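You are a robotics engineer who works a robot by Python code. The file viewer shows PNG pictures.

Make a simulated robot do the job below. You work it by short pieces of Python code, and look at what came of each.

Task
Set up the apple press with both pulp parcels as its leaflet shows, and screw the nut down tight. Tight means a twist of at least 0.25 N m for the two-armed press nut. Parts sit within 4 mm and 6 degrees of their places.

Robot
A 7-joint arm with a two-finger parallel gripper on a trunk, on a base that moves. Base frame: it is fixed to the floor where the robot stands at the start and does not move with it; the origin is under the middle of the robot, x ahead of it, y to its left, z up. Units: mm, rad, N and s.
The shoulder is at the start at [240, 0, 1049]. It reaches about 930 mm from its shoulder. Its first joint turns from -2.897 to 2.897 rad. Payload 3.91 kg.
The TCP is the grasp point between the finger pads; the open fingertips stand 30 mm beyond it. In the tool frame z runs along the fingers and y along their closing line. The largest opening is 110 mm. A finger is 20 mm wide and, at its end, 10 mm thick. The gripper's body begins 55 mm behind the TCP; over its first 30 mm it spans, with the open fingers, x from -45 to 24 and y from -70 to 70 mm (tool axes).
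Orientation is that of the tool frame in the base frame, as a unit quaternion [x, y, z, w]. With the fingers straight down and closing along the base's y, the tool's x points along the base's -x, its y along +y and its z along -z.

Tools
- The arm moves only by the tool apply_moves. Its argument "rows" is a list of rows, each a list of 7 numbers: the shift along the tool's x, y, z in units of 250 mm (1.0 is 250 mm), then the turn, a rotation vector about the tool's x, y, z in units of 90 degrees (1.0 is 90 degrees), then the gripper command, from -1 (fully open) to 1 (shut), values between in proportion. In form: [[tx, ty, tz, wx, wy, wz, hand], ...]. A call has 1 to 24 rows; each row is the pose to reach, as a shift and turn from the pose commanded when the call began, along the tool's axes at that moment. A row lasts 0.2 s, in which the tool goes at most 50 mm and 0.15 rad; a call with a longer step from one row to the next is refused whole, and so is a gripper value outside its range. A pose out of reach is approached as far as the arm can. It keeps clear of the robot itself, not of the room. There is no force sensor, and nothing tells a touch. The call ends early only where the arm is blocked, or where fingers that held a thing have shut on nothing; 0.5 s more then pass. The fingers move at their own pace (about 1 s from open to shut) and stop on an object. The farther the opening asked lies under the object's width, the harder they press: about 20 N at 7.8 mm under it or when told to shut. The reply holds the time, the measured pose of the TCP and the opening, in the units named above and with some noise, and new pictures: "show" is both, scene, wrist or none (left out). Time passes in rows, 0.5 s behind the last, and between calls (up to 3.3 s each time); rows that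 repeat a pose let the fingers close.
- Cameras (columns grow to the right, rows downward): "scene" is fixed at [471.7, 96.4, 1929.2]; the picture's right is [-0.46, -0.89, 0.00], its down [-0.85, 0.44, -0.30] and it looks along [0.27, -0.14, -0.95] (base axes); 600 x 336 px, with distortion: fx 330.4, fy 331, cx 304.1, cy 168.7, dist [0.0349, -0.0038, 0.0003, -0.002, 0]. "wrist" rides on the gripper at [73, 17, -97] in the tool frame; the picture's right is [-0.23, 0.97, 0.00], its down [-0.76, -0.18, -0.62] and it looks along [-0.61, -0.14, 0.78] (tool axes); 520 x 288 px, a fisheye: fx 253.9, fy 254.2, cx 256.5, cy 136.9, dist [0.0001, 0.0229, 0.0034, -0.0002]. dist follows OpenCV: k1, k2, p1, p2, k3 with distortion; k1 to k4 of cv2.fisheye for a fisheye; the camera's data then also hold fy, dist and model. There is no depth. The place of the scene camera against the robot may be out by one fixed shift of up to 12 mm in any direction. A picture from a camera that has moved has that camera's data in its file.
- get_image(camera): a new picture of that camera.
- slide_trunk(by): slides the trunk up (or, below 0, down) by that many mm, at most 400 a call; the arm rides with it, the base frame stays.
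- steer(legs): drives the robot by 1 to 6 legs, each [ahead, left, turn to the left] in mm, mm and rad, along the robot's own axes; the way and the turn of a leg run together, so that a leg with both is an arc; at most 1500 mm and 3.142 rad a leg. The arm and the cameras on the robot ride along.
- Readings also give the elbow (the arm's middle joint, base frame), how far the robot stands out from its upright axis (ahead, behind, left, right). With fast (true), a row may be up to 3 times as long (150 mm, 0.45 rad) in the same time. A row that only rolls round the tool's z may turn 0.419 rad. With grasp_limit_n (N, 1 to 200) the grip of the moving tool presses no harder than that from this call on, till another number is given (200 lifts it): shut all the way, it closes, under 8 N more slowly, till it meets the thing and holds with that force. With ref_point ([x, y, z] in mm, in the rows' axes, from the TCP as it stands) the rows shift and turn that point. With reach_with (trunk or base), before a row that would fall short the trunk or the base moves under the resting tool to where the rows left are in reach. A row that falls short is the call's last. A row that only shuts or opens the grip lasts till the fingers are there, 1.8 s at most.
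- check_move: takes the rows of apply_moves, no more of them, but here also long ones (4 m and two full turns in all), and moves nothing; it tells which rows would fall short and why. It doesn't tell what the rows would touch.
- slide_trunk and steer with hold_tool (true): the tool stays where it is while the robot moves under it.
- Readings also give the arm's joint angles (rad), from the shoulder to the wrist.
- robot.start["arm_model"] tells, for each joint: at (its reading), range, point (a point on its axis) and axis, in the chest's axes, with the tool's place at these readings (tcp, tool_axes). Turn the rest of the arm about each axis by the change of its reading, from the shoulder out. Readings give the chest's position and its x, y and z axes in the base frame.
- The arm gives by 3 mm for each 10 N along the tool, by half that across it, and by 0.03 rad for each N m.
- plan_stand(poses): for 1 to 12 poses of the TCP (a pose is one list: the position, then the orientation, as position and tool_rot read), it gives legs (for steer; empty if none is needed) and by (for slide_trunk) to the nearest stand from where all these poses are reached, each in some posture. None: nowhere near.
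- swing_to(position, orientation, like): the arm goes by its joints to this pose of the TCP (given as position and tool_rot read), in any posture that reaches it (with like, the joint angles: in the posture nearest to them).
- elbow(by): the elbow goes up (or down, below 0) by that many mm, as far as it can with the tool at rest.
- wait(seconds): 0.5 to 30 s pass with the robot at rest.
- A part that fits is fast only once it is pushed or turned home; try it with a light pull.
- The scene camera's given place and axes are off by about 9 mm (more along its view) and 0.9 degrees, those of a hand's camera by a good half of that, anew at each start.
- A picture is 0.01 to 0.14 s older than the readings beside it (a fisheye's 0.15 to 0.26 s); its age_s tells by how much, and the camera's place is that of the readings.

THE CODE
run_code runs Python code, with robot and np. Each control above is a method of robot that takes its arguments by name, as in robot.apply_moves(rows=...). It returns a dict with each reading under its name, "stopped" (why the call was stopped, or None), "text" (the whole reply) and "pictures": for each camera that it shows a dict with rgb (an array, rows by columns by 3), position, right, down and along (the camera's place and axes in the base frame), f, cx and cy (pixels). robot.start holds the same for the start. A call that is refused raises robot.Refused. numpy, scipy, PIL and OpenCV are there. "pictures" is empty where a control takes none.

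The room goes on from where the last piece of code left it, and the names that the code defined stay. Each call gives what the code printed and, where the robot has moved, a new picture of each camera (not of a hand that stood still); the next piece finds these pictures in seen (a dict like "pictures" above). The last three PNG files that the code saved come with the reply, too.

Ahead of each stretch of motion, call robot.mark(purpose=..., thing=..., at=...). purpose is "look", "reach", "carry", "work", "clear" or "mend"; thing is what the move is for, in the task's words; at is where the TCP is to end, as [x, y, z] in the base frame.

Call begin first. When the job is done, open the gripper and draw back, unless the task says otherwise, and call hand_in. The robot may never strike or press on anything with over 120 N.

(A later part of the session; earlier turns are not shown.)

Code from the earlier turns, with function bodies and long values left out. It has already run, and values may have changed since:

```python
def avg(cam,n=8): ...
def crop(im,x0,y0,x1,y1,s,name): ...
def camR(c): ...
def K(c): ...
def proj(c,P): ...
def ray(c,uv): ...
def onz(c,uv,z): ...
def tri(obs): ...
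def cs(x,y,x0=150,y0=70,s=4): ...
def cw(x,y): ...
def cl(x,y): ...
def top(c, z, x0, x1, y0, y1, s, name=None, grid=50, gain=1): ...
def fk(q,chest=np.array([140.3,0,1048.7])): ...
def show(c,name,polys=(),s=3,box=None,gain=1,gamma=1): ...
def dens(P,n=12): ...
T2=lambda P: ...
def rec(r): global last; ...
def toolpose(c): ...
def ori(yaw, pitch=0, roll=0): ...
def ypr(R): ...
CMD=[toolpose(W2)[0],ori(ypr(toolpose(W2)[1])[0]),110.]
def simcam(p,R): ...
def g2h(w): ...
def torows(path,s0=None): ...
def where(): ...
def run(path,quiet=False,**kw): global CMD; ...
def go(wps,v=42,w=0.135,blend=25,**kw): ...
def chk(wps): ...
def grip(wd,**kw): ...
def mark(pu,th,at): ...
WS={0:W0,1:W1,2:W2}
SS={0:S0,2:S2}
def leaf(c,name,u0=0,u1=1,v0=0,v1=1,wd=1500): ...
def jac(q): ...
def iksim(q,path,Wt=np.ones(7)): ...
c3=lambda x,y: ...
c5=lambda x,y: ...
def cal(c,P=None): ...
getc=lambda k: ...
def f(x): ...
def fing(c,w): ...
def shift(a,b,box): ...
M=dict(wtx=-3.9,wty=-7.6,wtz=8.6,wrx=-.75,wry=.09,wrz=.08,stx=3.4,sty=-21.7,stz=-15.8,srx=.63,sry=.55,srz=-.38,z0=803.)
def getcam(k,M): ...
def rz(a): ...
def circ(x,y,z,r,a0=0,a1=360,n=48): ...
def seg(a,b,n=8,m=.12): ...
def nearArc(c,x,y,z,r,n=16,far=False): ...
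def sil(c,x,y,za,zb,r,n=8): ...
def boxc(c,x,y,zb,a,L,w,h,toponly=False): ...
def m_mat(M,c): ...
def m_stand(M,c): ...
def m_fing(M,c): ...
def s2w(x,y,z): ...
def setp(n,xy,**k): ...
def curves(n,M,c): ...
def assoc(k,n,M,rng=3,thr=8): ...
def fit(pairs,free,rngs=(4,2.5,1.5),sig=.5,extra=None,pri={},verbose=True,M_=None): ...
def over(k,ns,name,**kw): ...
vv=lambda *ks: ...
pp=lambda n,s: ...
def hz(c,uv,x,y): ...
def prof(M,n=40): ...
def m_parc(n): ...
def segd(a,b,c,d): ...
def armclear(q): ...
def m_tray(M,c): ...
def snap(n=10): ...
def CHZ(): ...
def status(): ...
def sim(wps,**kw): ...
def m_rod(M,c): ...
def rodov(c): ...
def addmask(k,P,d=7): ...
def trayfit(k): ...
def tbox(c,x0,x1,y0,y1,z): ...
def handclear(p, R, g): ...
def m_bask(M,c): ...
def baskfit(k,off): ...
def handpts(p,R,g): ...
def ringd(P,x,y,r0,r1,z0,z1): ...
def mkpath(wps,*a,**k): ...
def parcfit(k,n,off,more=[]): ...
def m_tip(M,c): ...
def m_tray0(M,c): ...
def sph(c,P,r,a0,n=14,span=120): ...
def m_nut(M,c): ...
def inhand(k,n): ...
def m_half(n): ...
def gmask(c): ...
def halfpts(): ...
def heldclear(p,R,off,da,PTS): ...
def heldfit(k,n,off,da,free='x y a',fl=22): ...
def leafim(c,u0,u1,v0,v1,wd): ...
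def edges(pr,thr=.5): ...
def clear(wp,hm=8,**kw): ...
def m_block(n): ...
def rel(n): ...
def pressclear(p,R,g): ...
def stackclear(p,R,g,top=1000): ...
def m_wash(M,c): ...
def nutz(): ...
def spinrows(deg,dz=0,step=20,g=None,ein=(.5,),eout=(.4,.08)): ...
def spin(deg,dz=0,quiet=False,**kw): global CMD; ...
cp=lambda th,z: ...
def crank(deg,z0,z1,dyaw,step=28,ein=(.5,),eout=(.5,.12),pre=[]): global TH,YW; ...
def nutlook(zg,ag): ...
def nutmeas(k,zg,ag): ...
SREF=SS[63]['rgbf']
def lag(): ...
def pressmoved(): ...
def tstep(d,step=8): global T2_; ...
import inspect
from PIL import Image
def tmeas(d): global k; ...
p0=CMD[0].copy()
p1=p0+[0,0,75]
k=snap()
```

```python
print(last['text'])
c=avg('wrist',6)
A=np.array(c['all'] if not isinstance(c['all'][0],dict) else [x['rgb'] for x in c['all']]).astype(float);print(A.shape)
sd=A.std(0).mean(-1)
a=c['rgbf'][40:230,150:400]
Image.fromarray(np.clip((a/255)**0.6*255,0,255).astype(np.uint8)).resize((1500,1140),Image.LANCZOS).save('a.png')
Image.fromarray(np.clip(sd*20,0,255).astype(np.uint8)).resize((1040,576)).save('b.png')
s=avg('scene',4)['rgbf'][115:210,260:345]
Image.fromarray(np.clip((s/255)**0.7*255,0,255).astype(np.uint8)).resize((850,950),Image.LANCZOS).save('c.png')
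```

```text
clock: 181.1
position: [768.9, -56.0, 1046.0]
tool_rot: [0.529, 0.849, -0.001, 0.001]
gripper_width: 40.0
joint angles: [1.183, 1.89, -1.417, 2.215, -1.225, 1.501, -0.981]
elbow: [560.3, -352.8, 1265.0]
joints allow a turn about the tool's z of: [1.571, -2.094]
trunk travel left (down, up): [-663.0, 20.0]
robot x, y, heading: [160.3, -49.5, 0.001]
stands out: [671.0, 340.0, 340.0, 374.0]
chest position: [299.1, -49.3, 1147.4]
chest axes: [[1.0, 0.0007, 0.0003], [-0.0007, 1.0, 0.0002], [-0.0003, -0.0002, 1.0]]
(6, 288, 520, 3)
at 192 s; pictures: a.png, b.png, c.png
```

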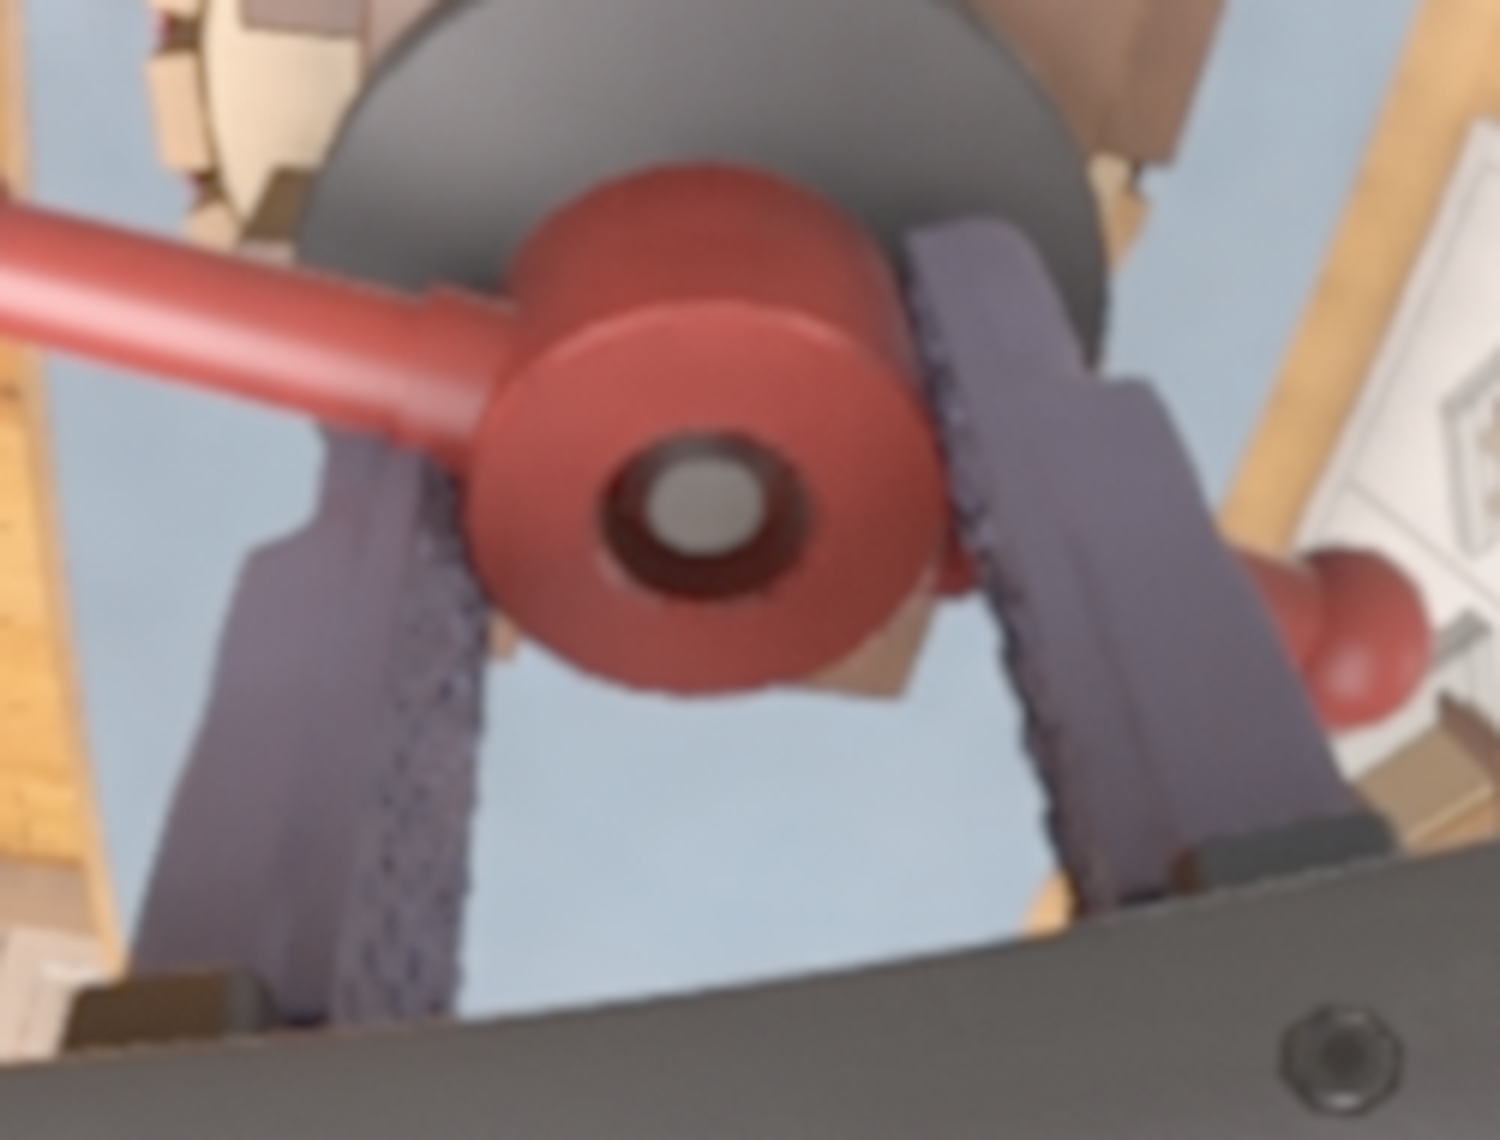

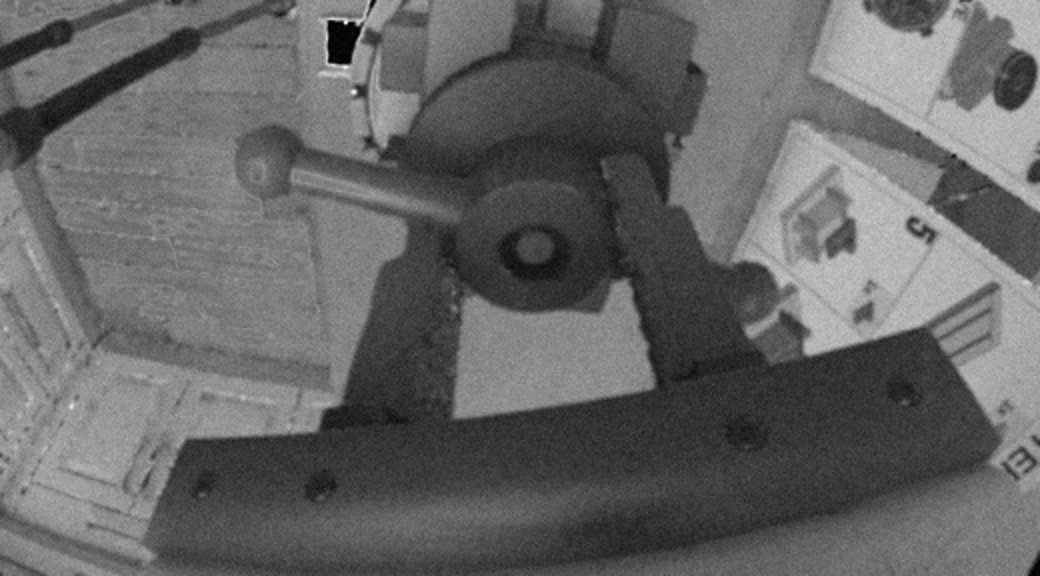

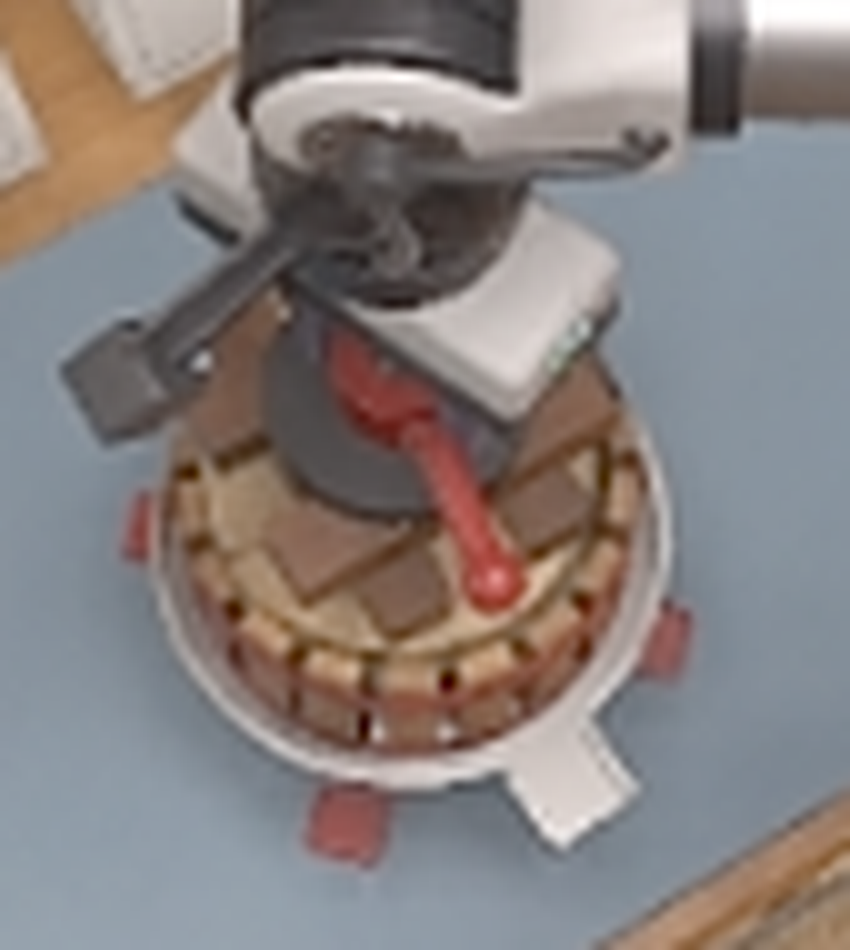

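```python
mark('clear','press nut',CMD[0])
spin(-6,step=3,g=70,eout=(.5,))
print('lag',lag(),last['gripper_width'],pressmoved())
k=snap(4)
fit({k:['nh']},pp('n','x y z a'),rngs=(5,3,2,1.5),verbose=False)
print('nut',round(M['n_x'],1),round(M['n_y'],1),round(M['n_z']+M['z0'],1),round(M['n_a'],2))
over(k,['nh','bB','bC'],'a.png',s=4,box=(80,0,440,230))
```

```text
["joints allow a turn about the tool's z of: [1.571, -1.92]"] None
t 193.5 tcp [ 768.3  -58.8 1045.8] ypr [-58.    -0.1    0.06] err [-1.4  -0.8  -1.26] [0.06 0.1  0.  ] w 70.7 
 q [1.183, 1.873, -1.412, 2.213, -1.23, 1.513, -1.082] elbow [559.6, -351.8, 1260.4] trunk [-663.0, 20.0]
lag [ 0.   -0.15 -0.17] 70.7 [-0.06  0.09]
view 74 pose [ 769.42  -57.87 1046.17] [-58.11  -0.22   0.08] -cmd [-0.28  0.13 -0.88]
nut 769.1 -58.7 1012.4 -4.84
at 194 s; pictures: scene, wrist, a.png
```

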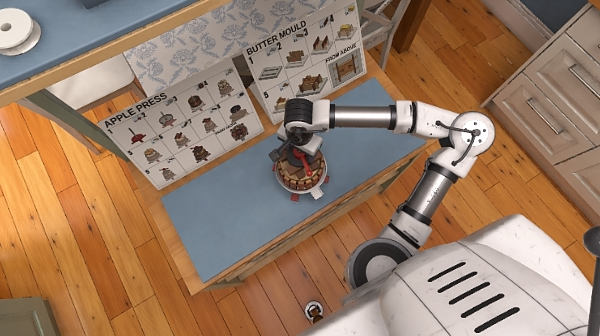

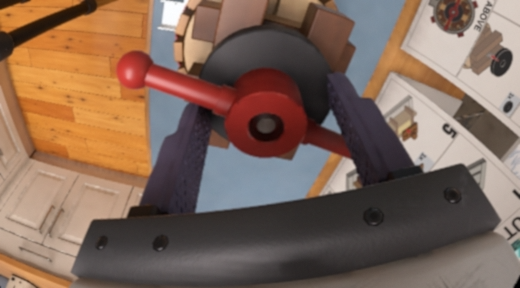

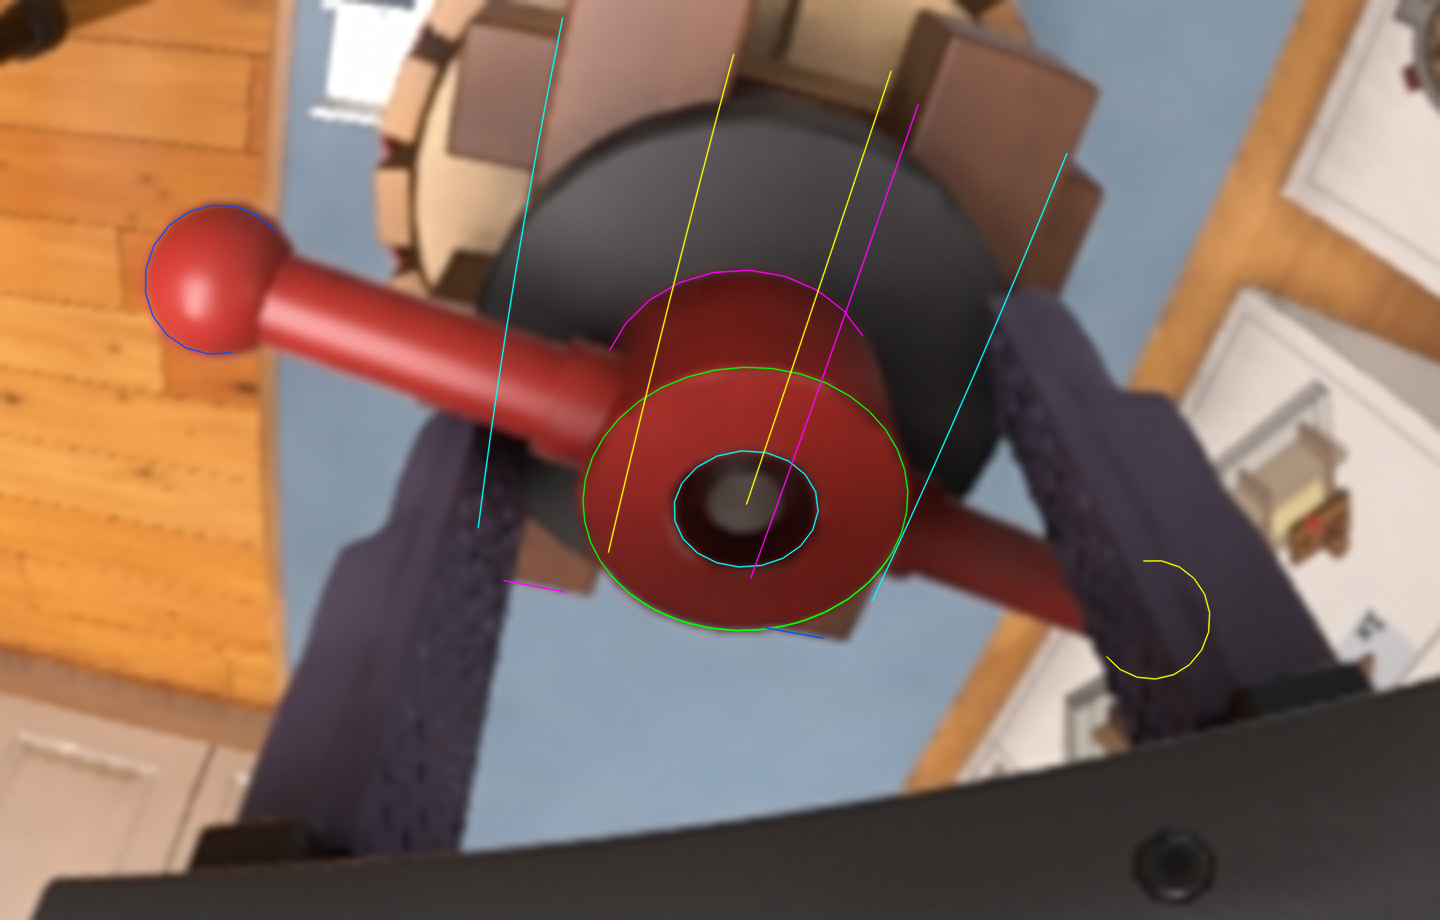

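```python
for j in range(68,75):
    print(j,'ball',shift(SS[72]['rgbf'],SS[j]['rgbf'],(303,164,316,179))[0],'spout',shift(SS[72]['rgbf'],SS[j]['rgbf'],(305,186,330,204))[0])
# redness centroid of arm+ball in scene
for j in range(68,75):
    a=SS[j]['rgbf'][166:179,303:316];r=np.clip((a[...,0]-a[...,1])/(a.sum(-1))-.22,0,None)
    yy,xx=np.mgrid[166:179,303:316];print(j,(r*xx).sum()/r.sum(),(r*yy).sum()/r.sum())
a=np.concatenate([WS[69]['rgbf'][0:220,100:420],WS[74]['rgbf'][0:220,100:420]],1)
Image.fromarray(np.clip(a,0,255).astype(np.uint8)).resize((1920,660),Image.LANCZOS).save('a.png')
```

```text
68 ball [ 0.1  -0.05] spout [-0.03  0.01]
69 ball [ 0.12 -0.08] spout [-0.03  0.01]
70 ball [ 0.1  -0.05] spout [-0.02  0.02]
71 ball [ 0.07 -0.03] spout [-0.05  0.03]
72 ball [-0. -0.] spout [0. 0.]
73 ball [-0.14  0.06] spout [ 0.03 -0.03]
74 ball [-0.24  0.07] spout [0.08 0.02]
68 308.82439682560863 170.5770621731132
69 308.7980986712467 170.5398757717244
70 308.7969829250039 170.50367683165055
71 308.80228778298004 170.44195266317934
72 308.6814456416865 170.51546792932936
73 308.17165234666794 170.78485683551028
74 308.23688949788755 170.77786470501763
at 194 s; pictures: a.png
```

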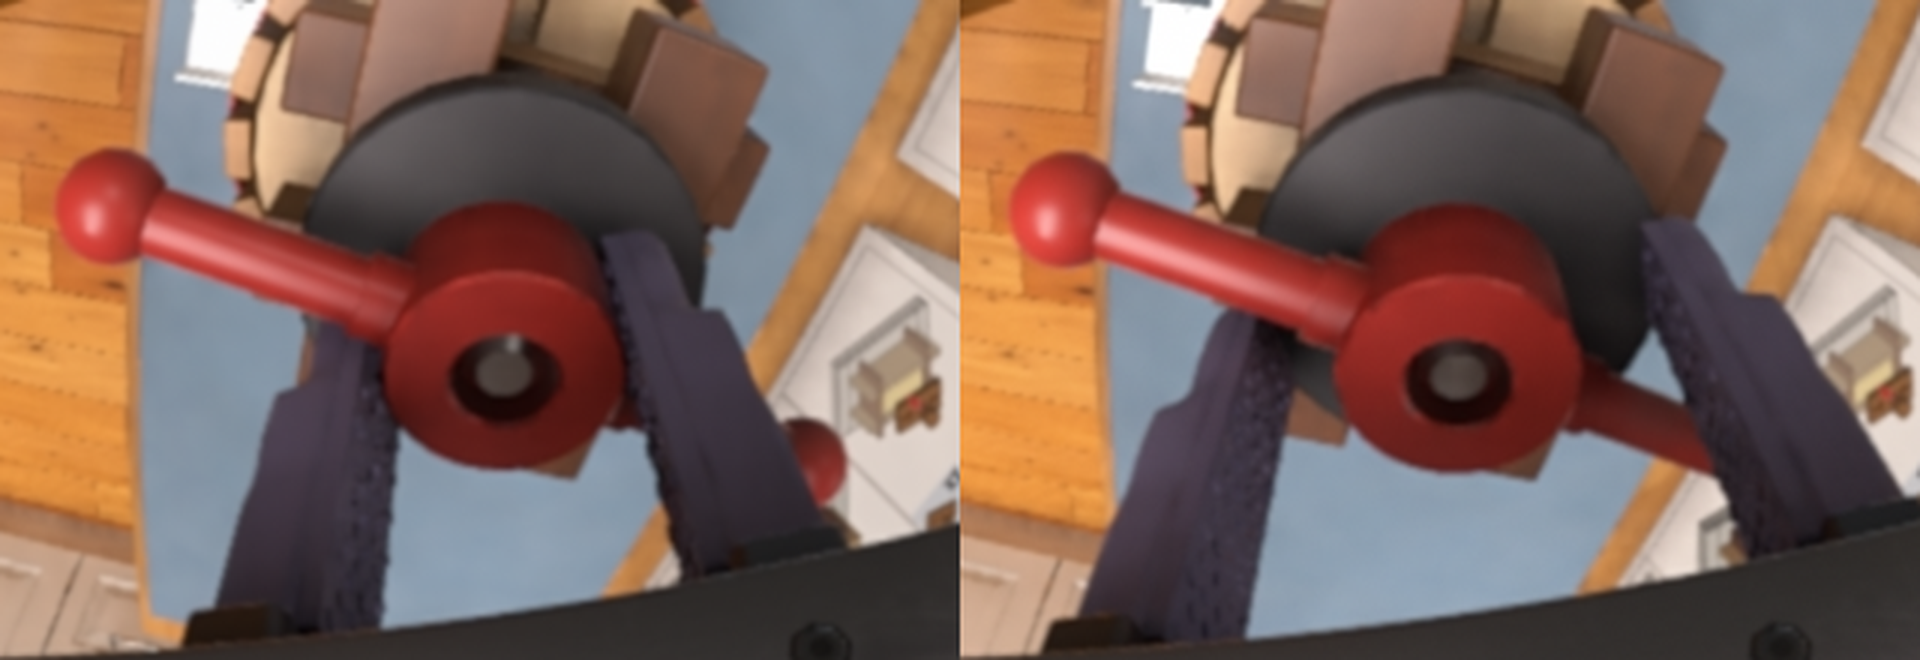

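```python
p0=CMD[0].copy();p1=p0+[0,0,65];p2=p0+CMD[1][:,0]*45+[0,0,150]
print(p2)
mark('clear','press nut',p2)
go([(p1,None,90),(p2,None,110)],blend=15)
k=snap()
Image.fromarray(WS[k]['rgb']).resize((1560,864),Image.LANCZOS).save('a.png')
over(k,['nh','bB','bC','bA','bD','w','stand'],'b.png',s=6,box=(140,40,380,240))
```

```text
[ 745.85  -19.84 1197.06]
["joints allow a turn about the tool's z of: [0.524, -2.094]"]
t 195.0 tcp [ 743.3  -19.1 1197.4] ypr [-57.74  -0.01  -0.26] err [-2.55  0.74  0.34] [ 0.14 -0.21  0.26] w 110.0 
 q [1.121, 2.005, -1.065, 2.068, -0.941, 1.752, -1.007] elbow [565.1, -323.5, 1315.1] trunk [-663.0, 20.0]
view 75 pose [ 744.25  -19.49 1197.22] [-57.86  -0.05  -0.3 ] -cmd [-1.61  0.35  0.16]
at 195 s; pictures: scene, wrist, a.png, b.png
```

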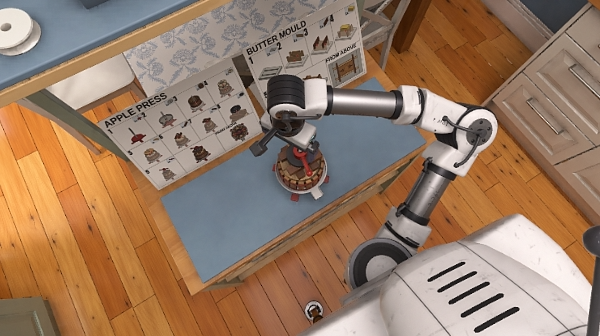

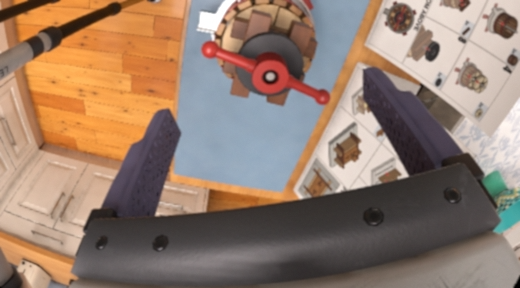

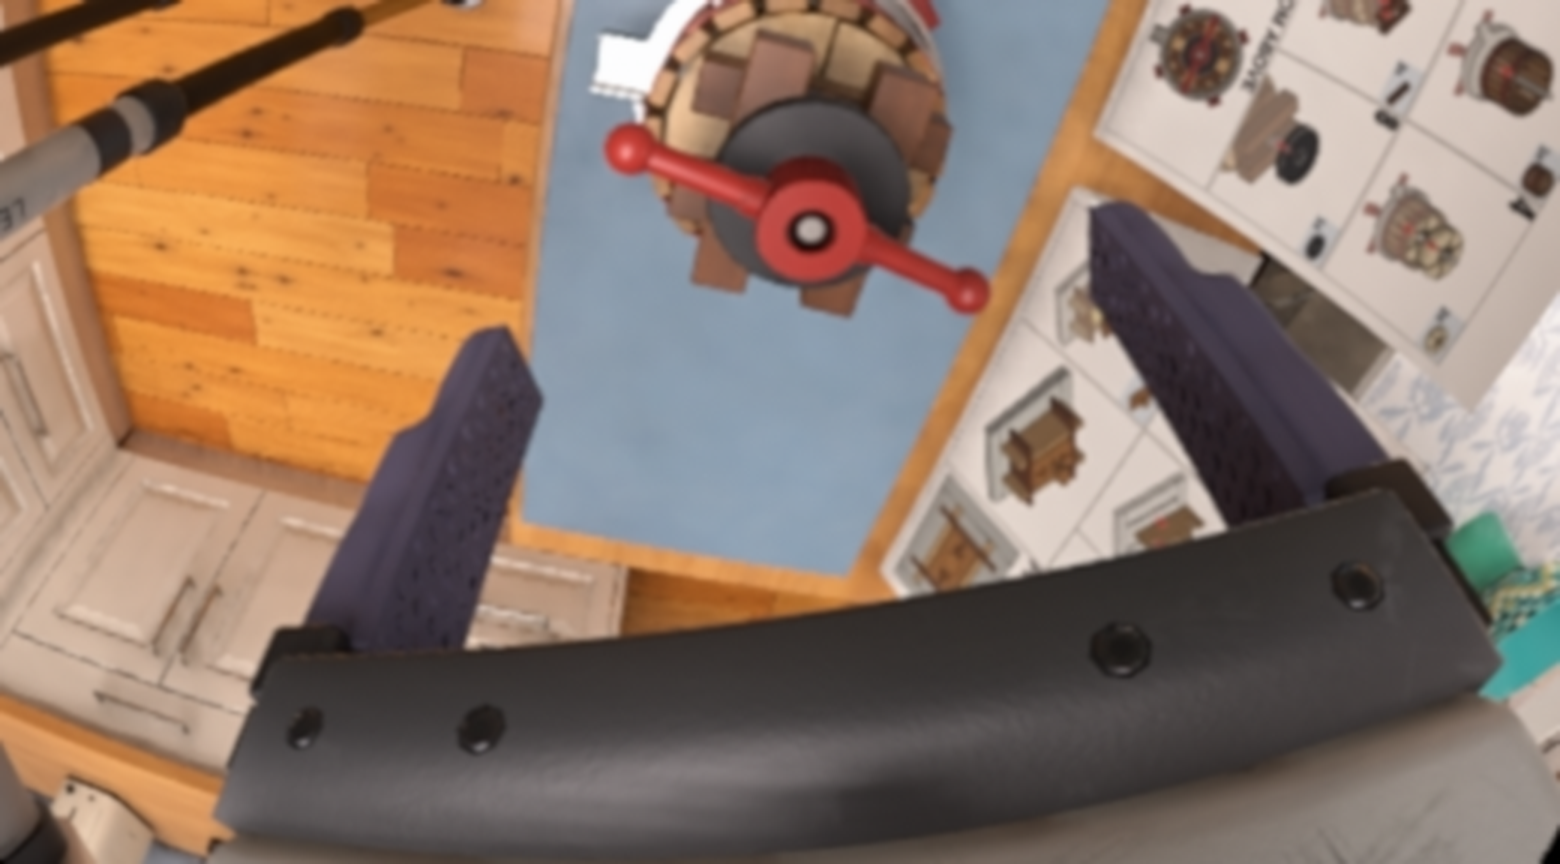

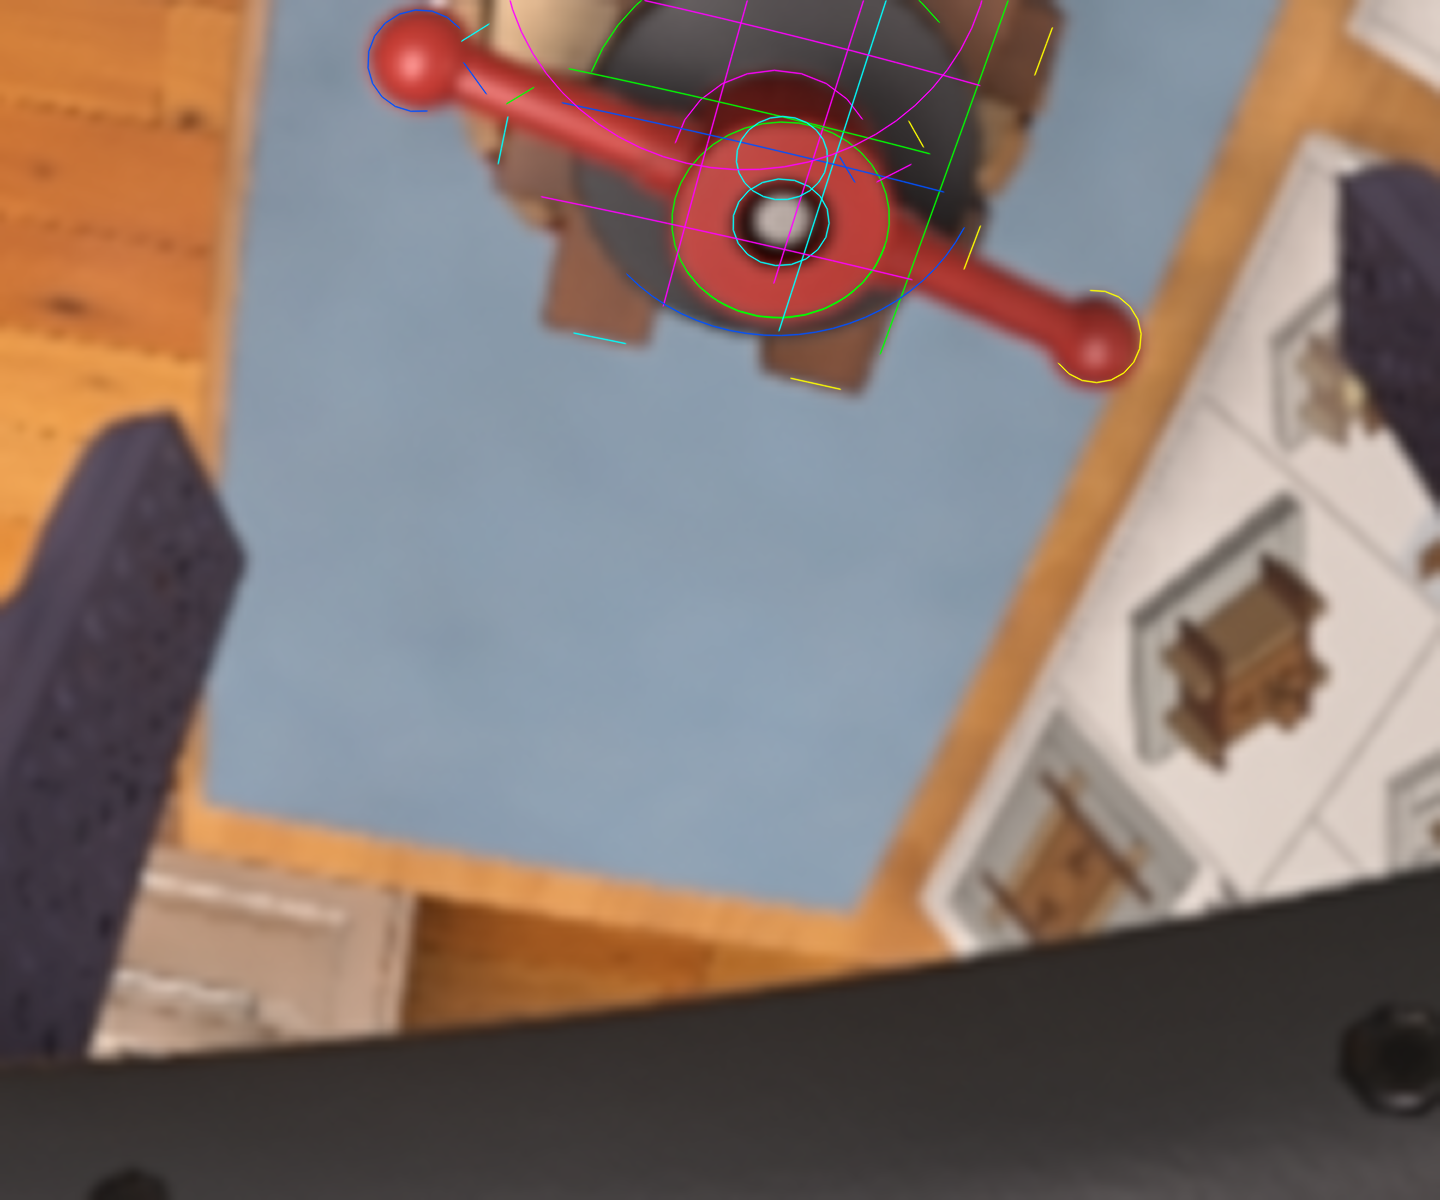

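```python
M_bak=dict(M)
over(k,['bB','bC'],'a.png',s=10,box=(190,0,340,115))
over(k,['bA','bD'],'b.png',s=10,box=(190,0,340,115))
fit({k:['nh']},pp('n','x y a'),rngs=(3,2,1.5),verbose=False);rel('n');print(M['n_a'])
ks=sorted(SS);j=60
a=np.concatenate([SS[j]['rgbf'][130:210,265:340],SS[k]['rgbf'][130:210,265:340]],1)
Image.fromarray(np.clip(a,0,255).astype(np.uint8)).resize((1650,880),Image.LANCZOS).save('c.png')
for nm,b in dict(spout=(305,186,330,204),footL=(287,191,303,205),footR=(321,172,333,186),basket=(280,178,315,192),blocks=(284,166,304,180)).items():
    print(nm,shift(SREF,SS[k]['rgbf'],b))
```

```text
n along -0.5 across -0.9 z 1012.4 angle -10.6
-5.685607566064341
spout (array([-0.01,  0.04], dtype=float32), 0.992)
footL (array([0.07, 0.04], dtype=float32), 0.994)
footR (array([ 0.27, -0.1 ], dtype=float32), 0.904)
basket (array([0.11, 0.  ], dtype=float32), 0.988)
blocks (array([ 0.09, -0.15], dtype=float32), 0.946)
at 195 s; pictures: a.png, b.png, c.png
```

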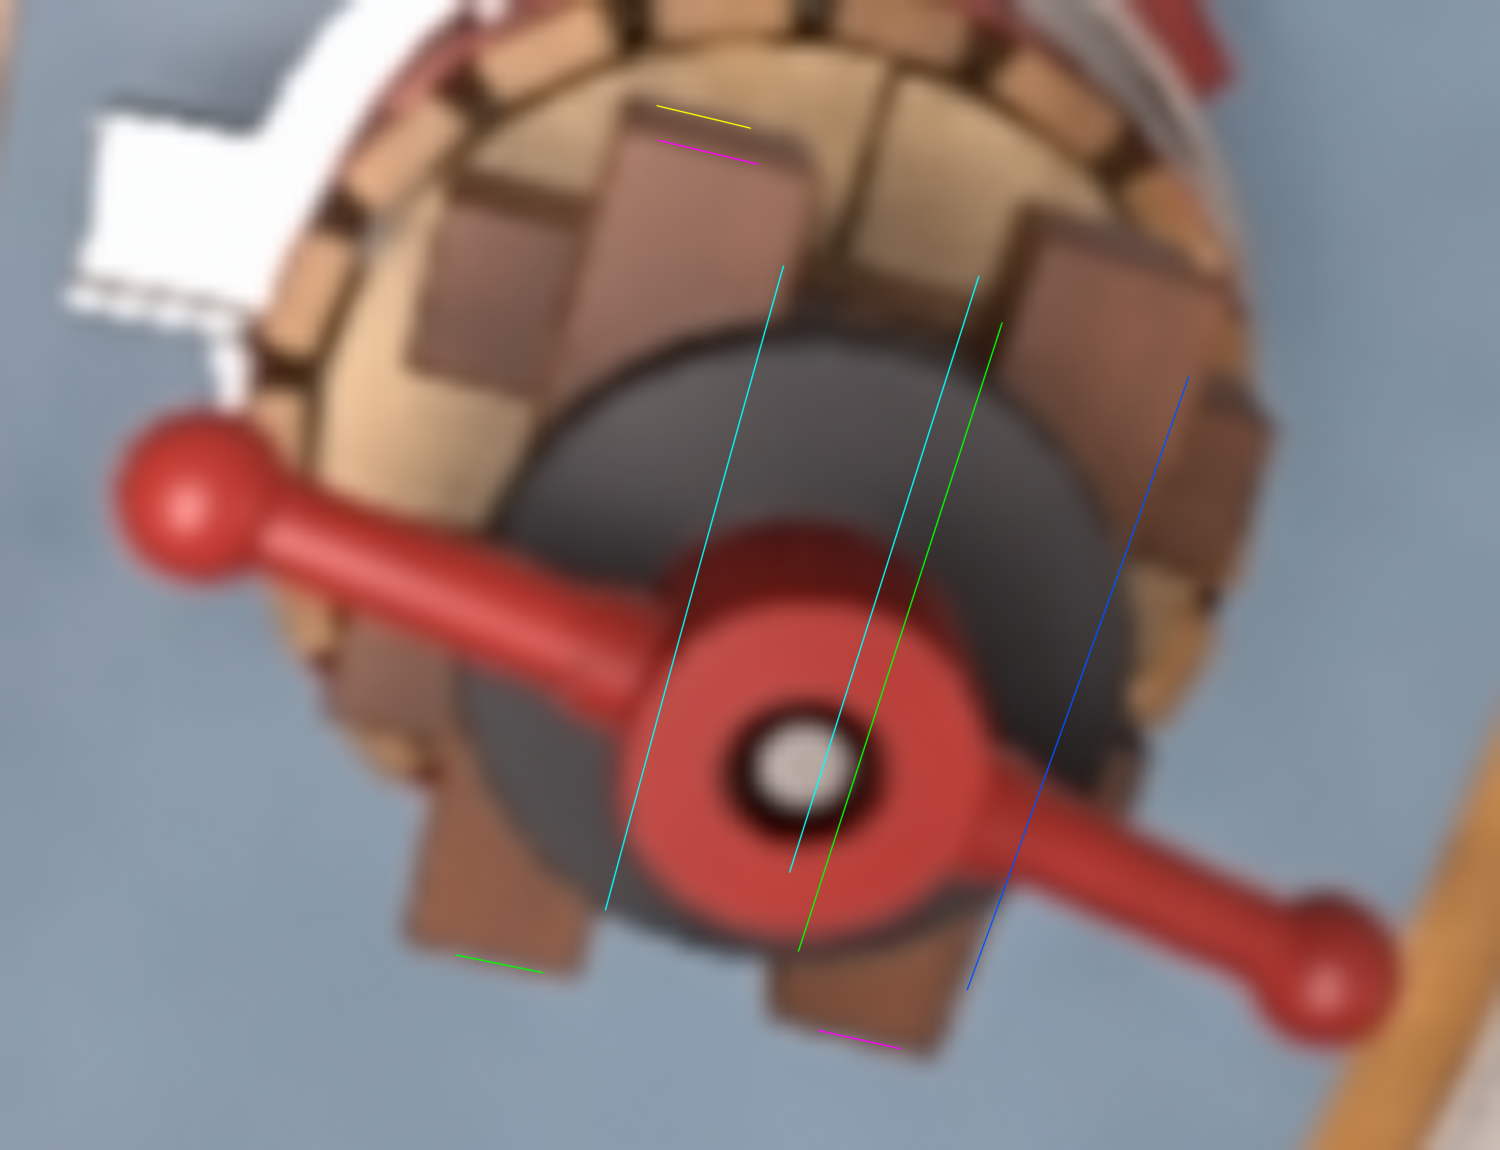

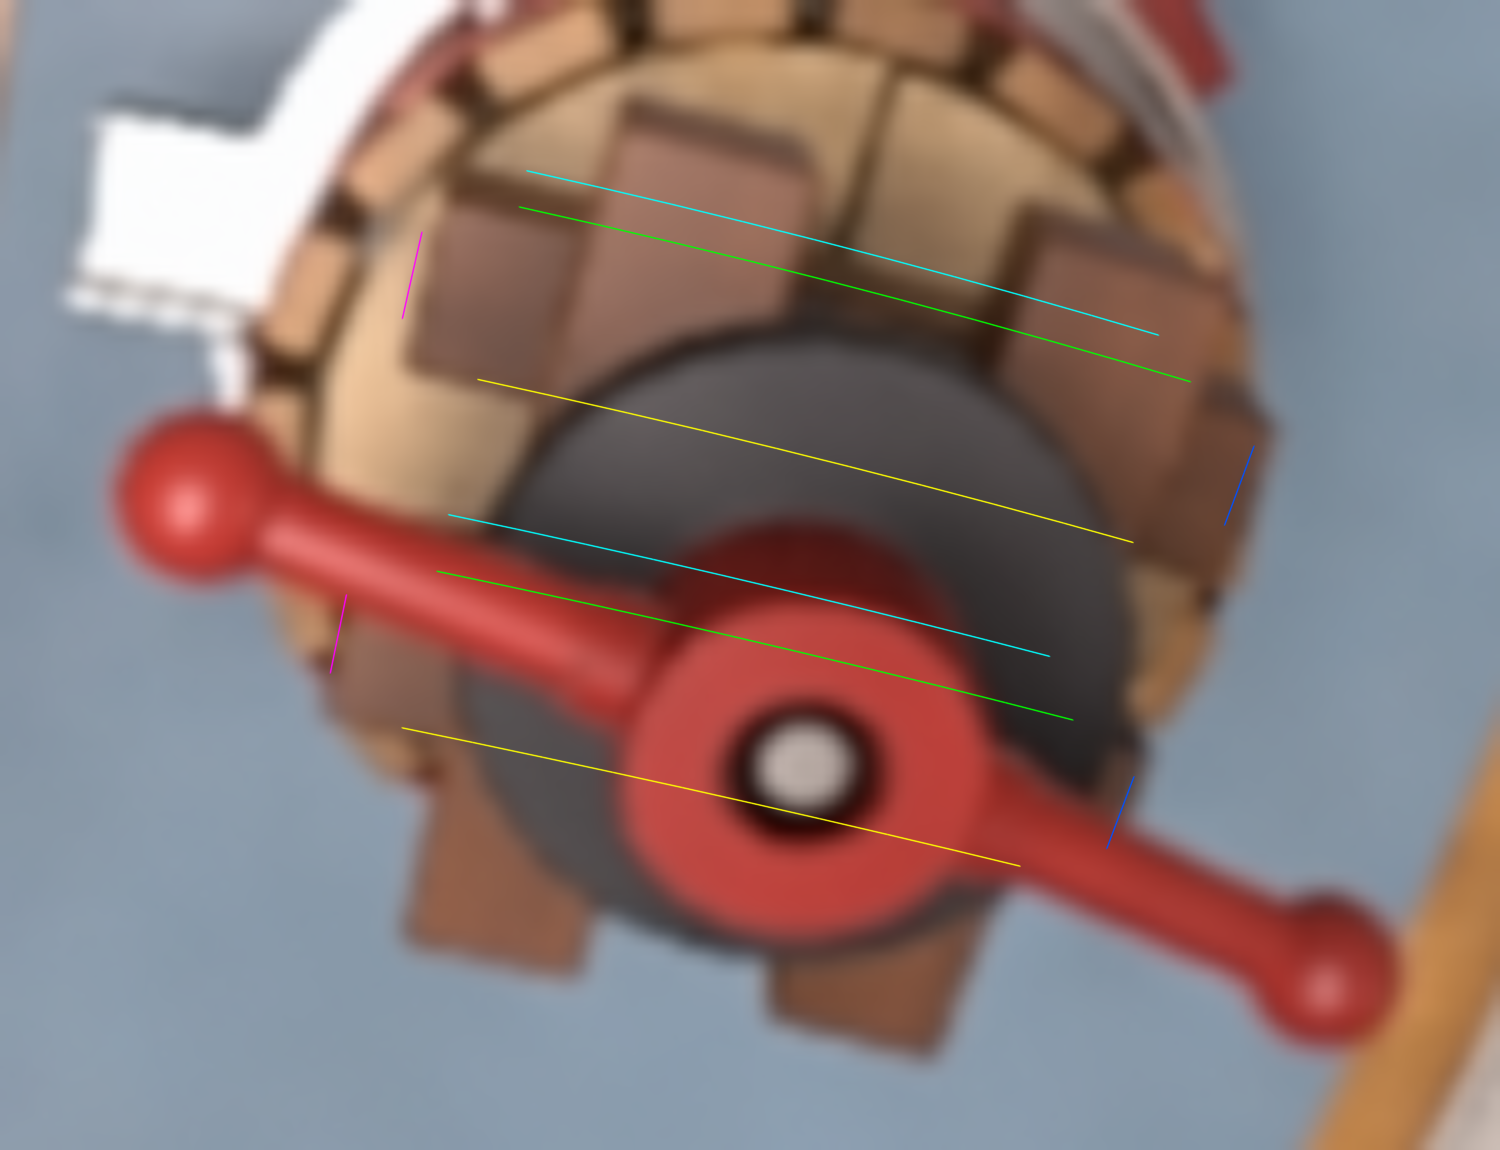

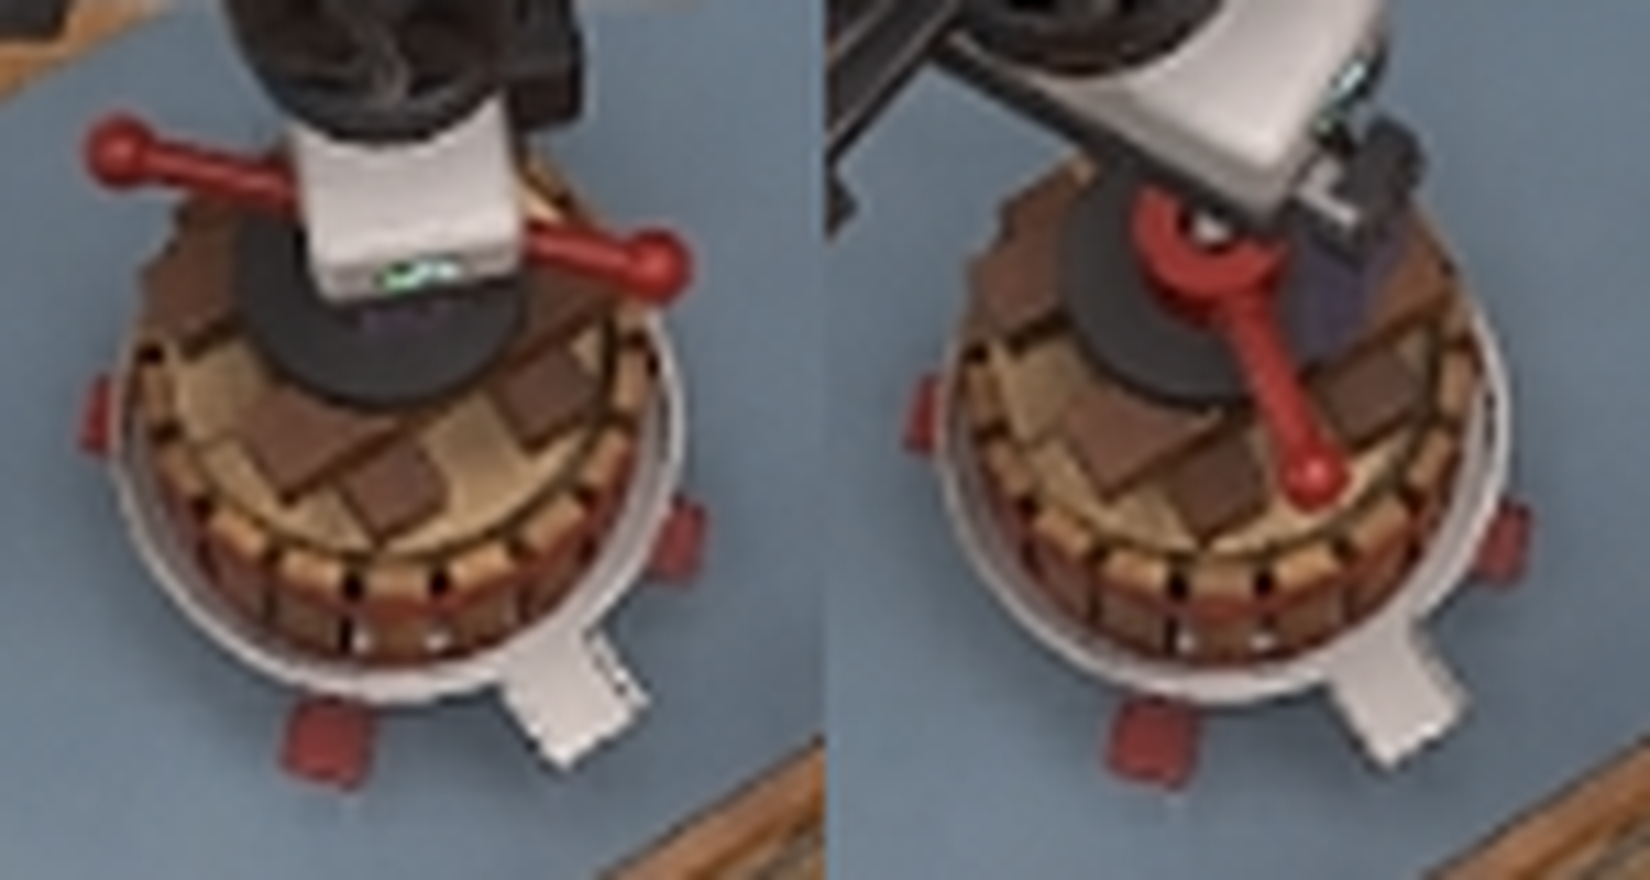

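Request:
hand_in()

```text
Handed in.
```

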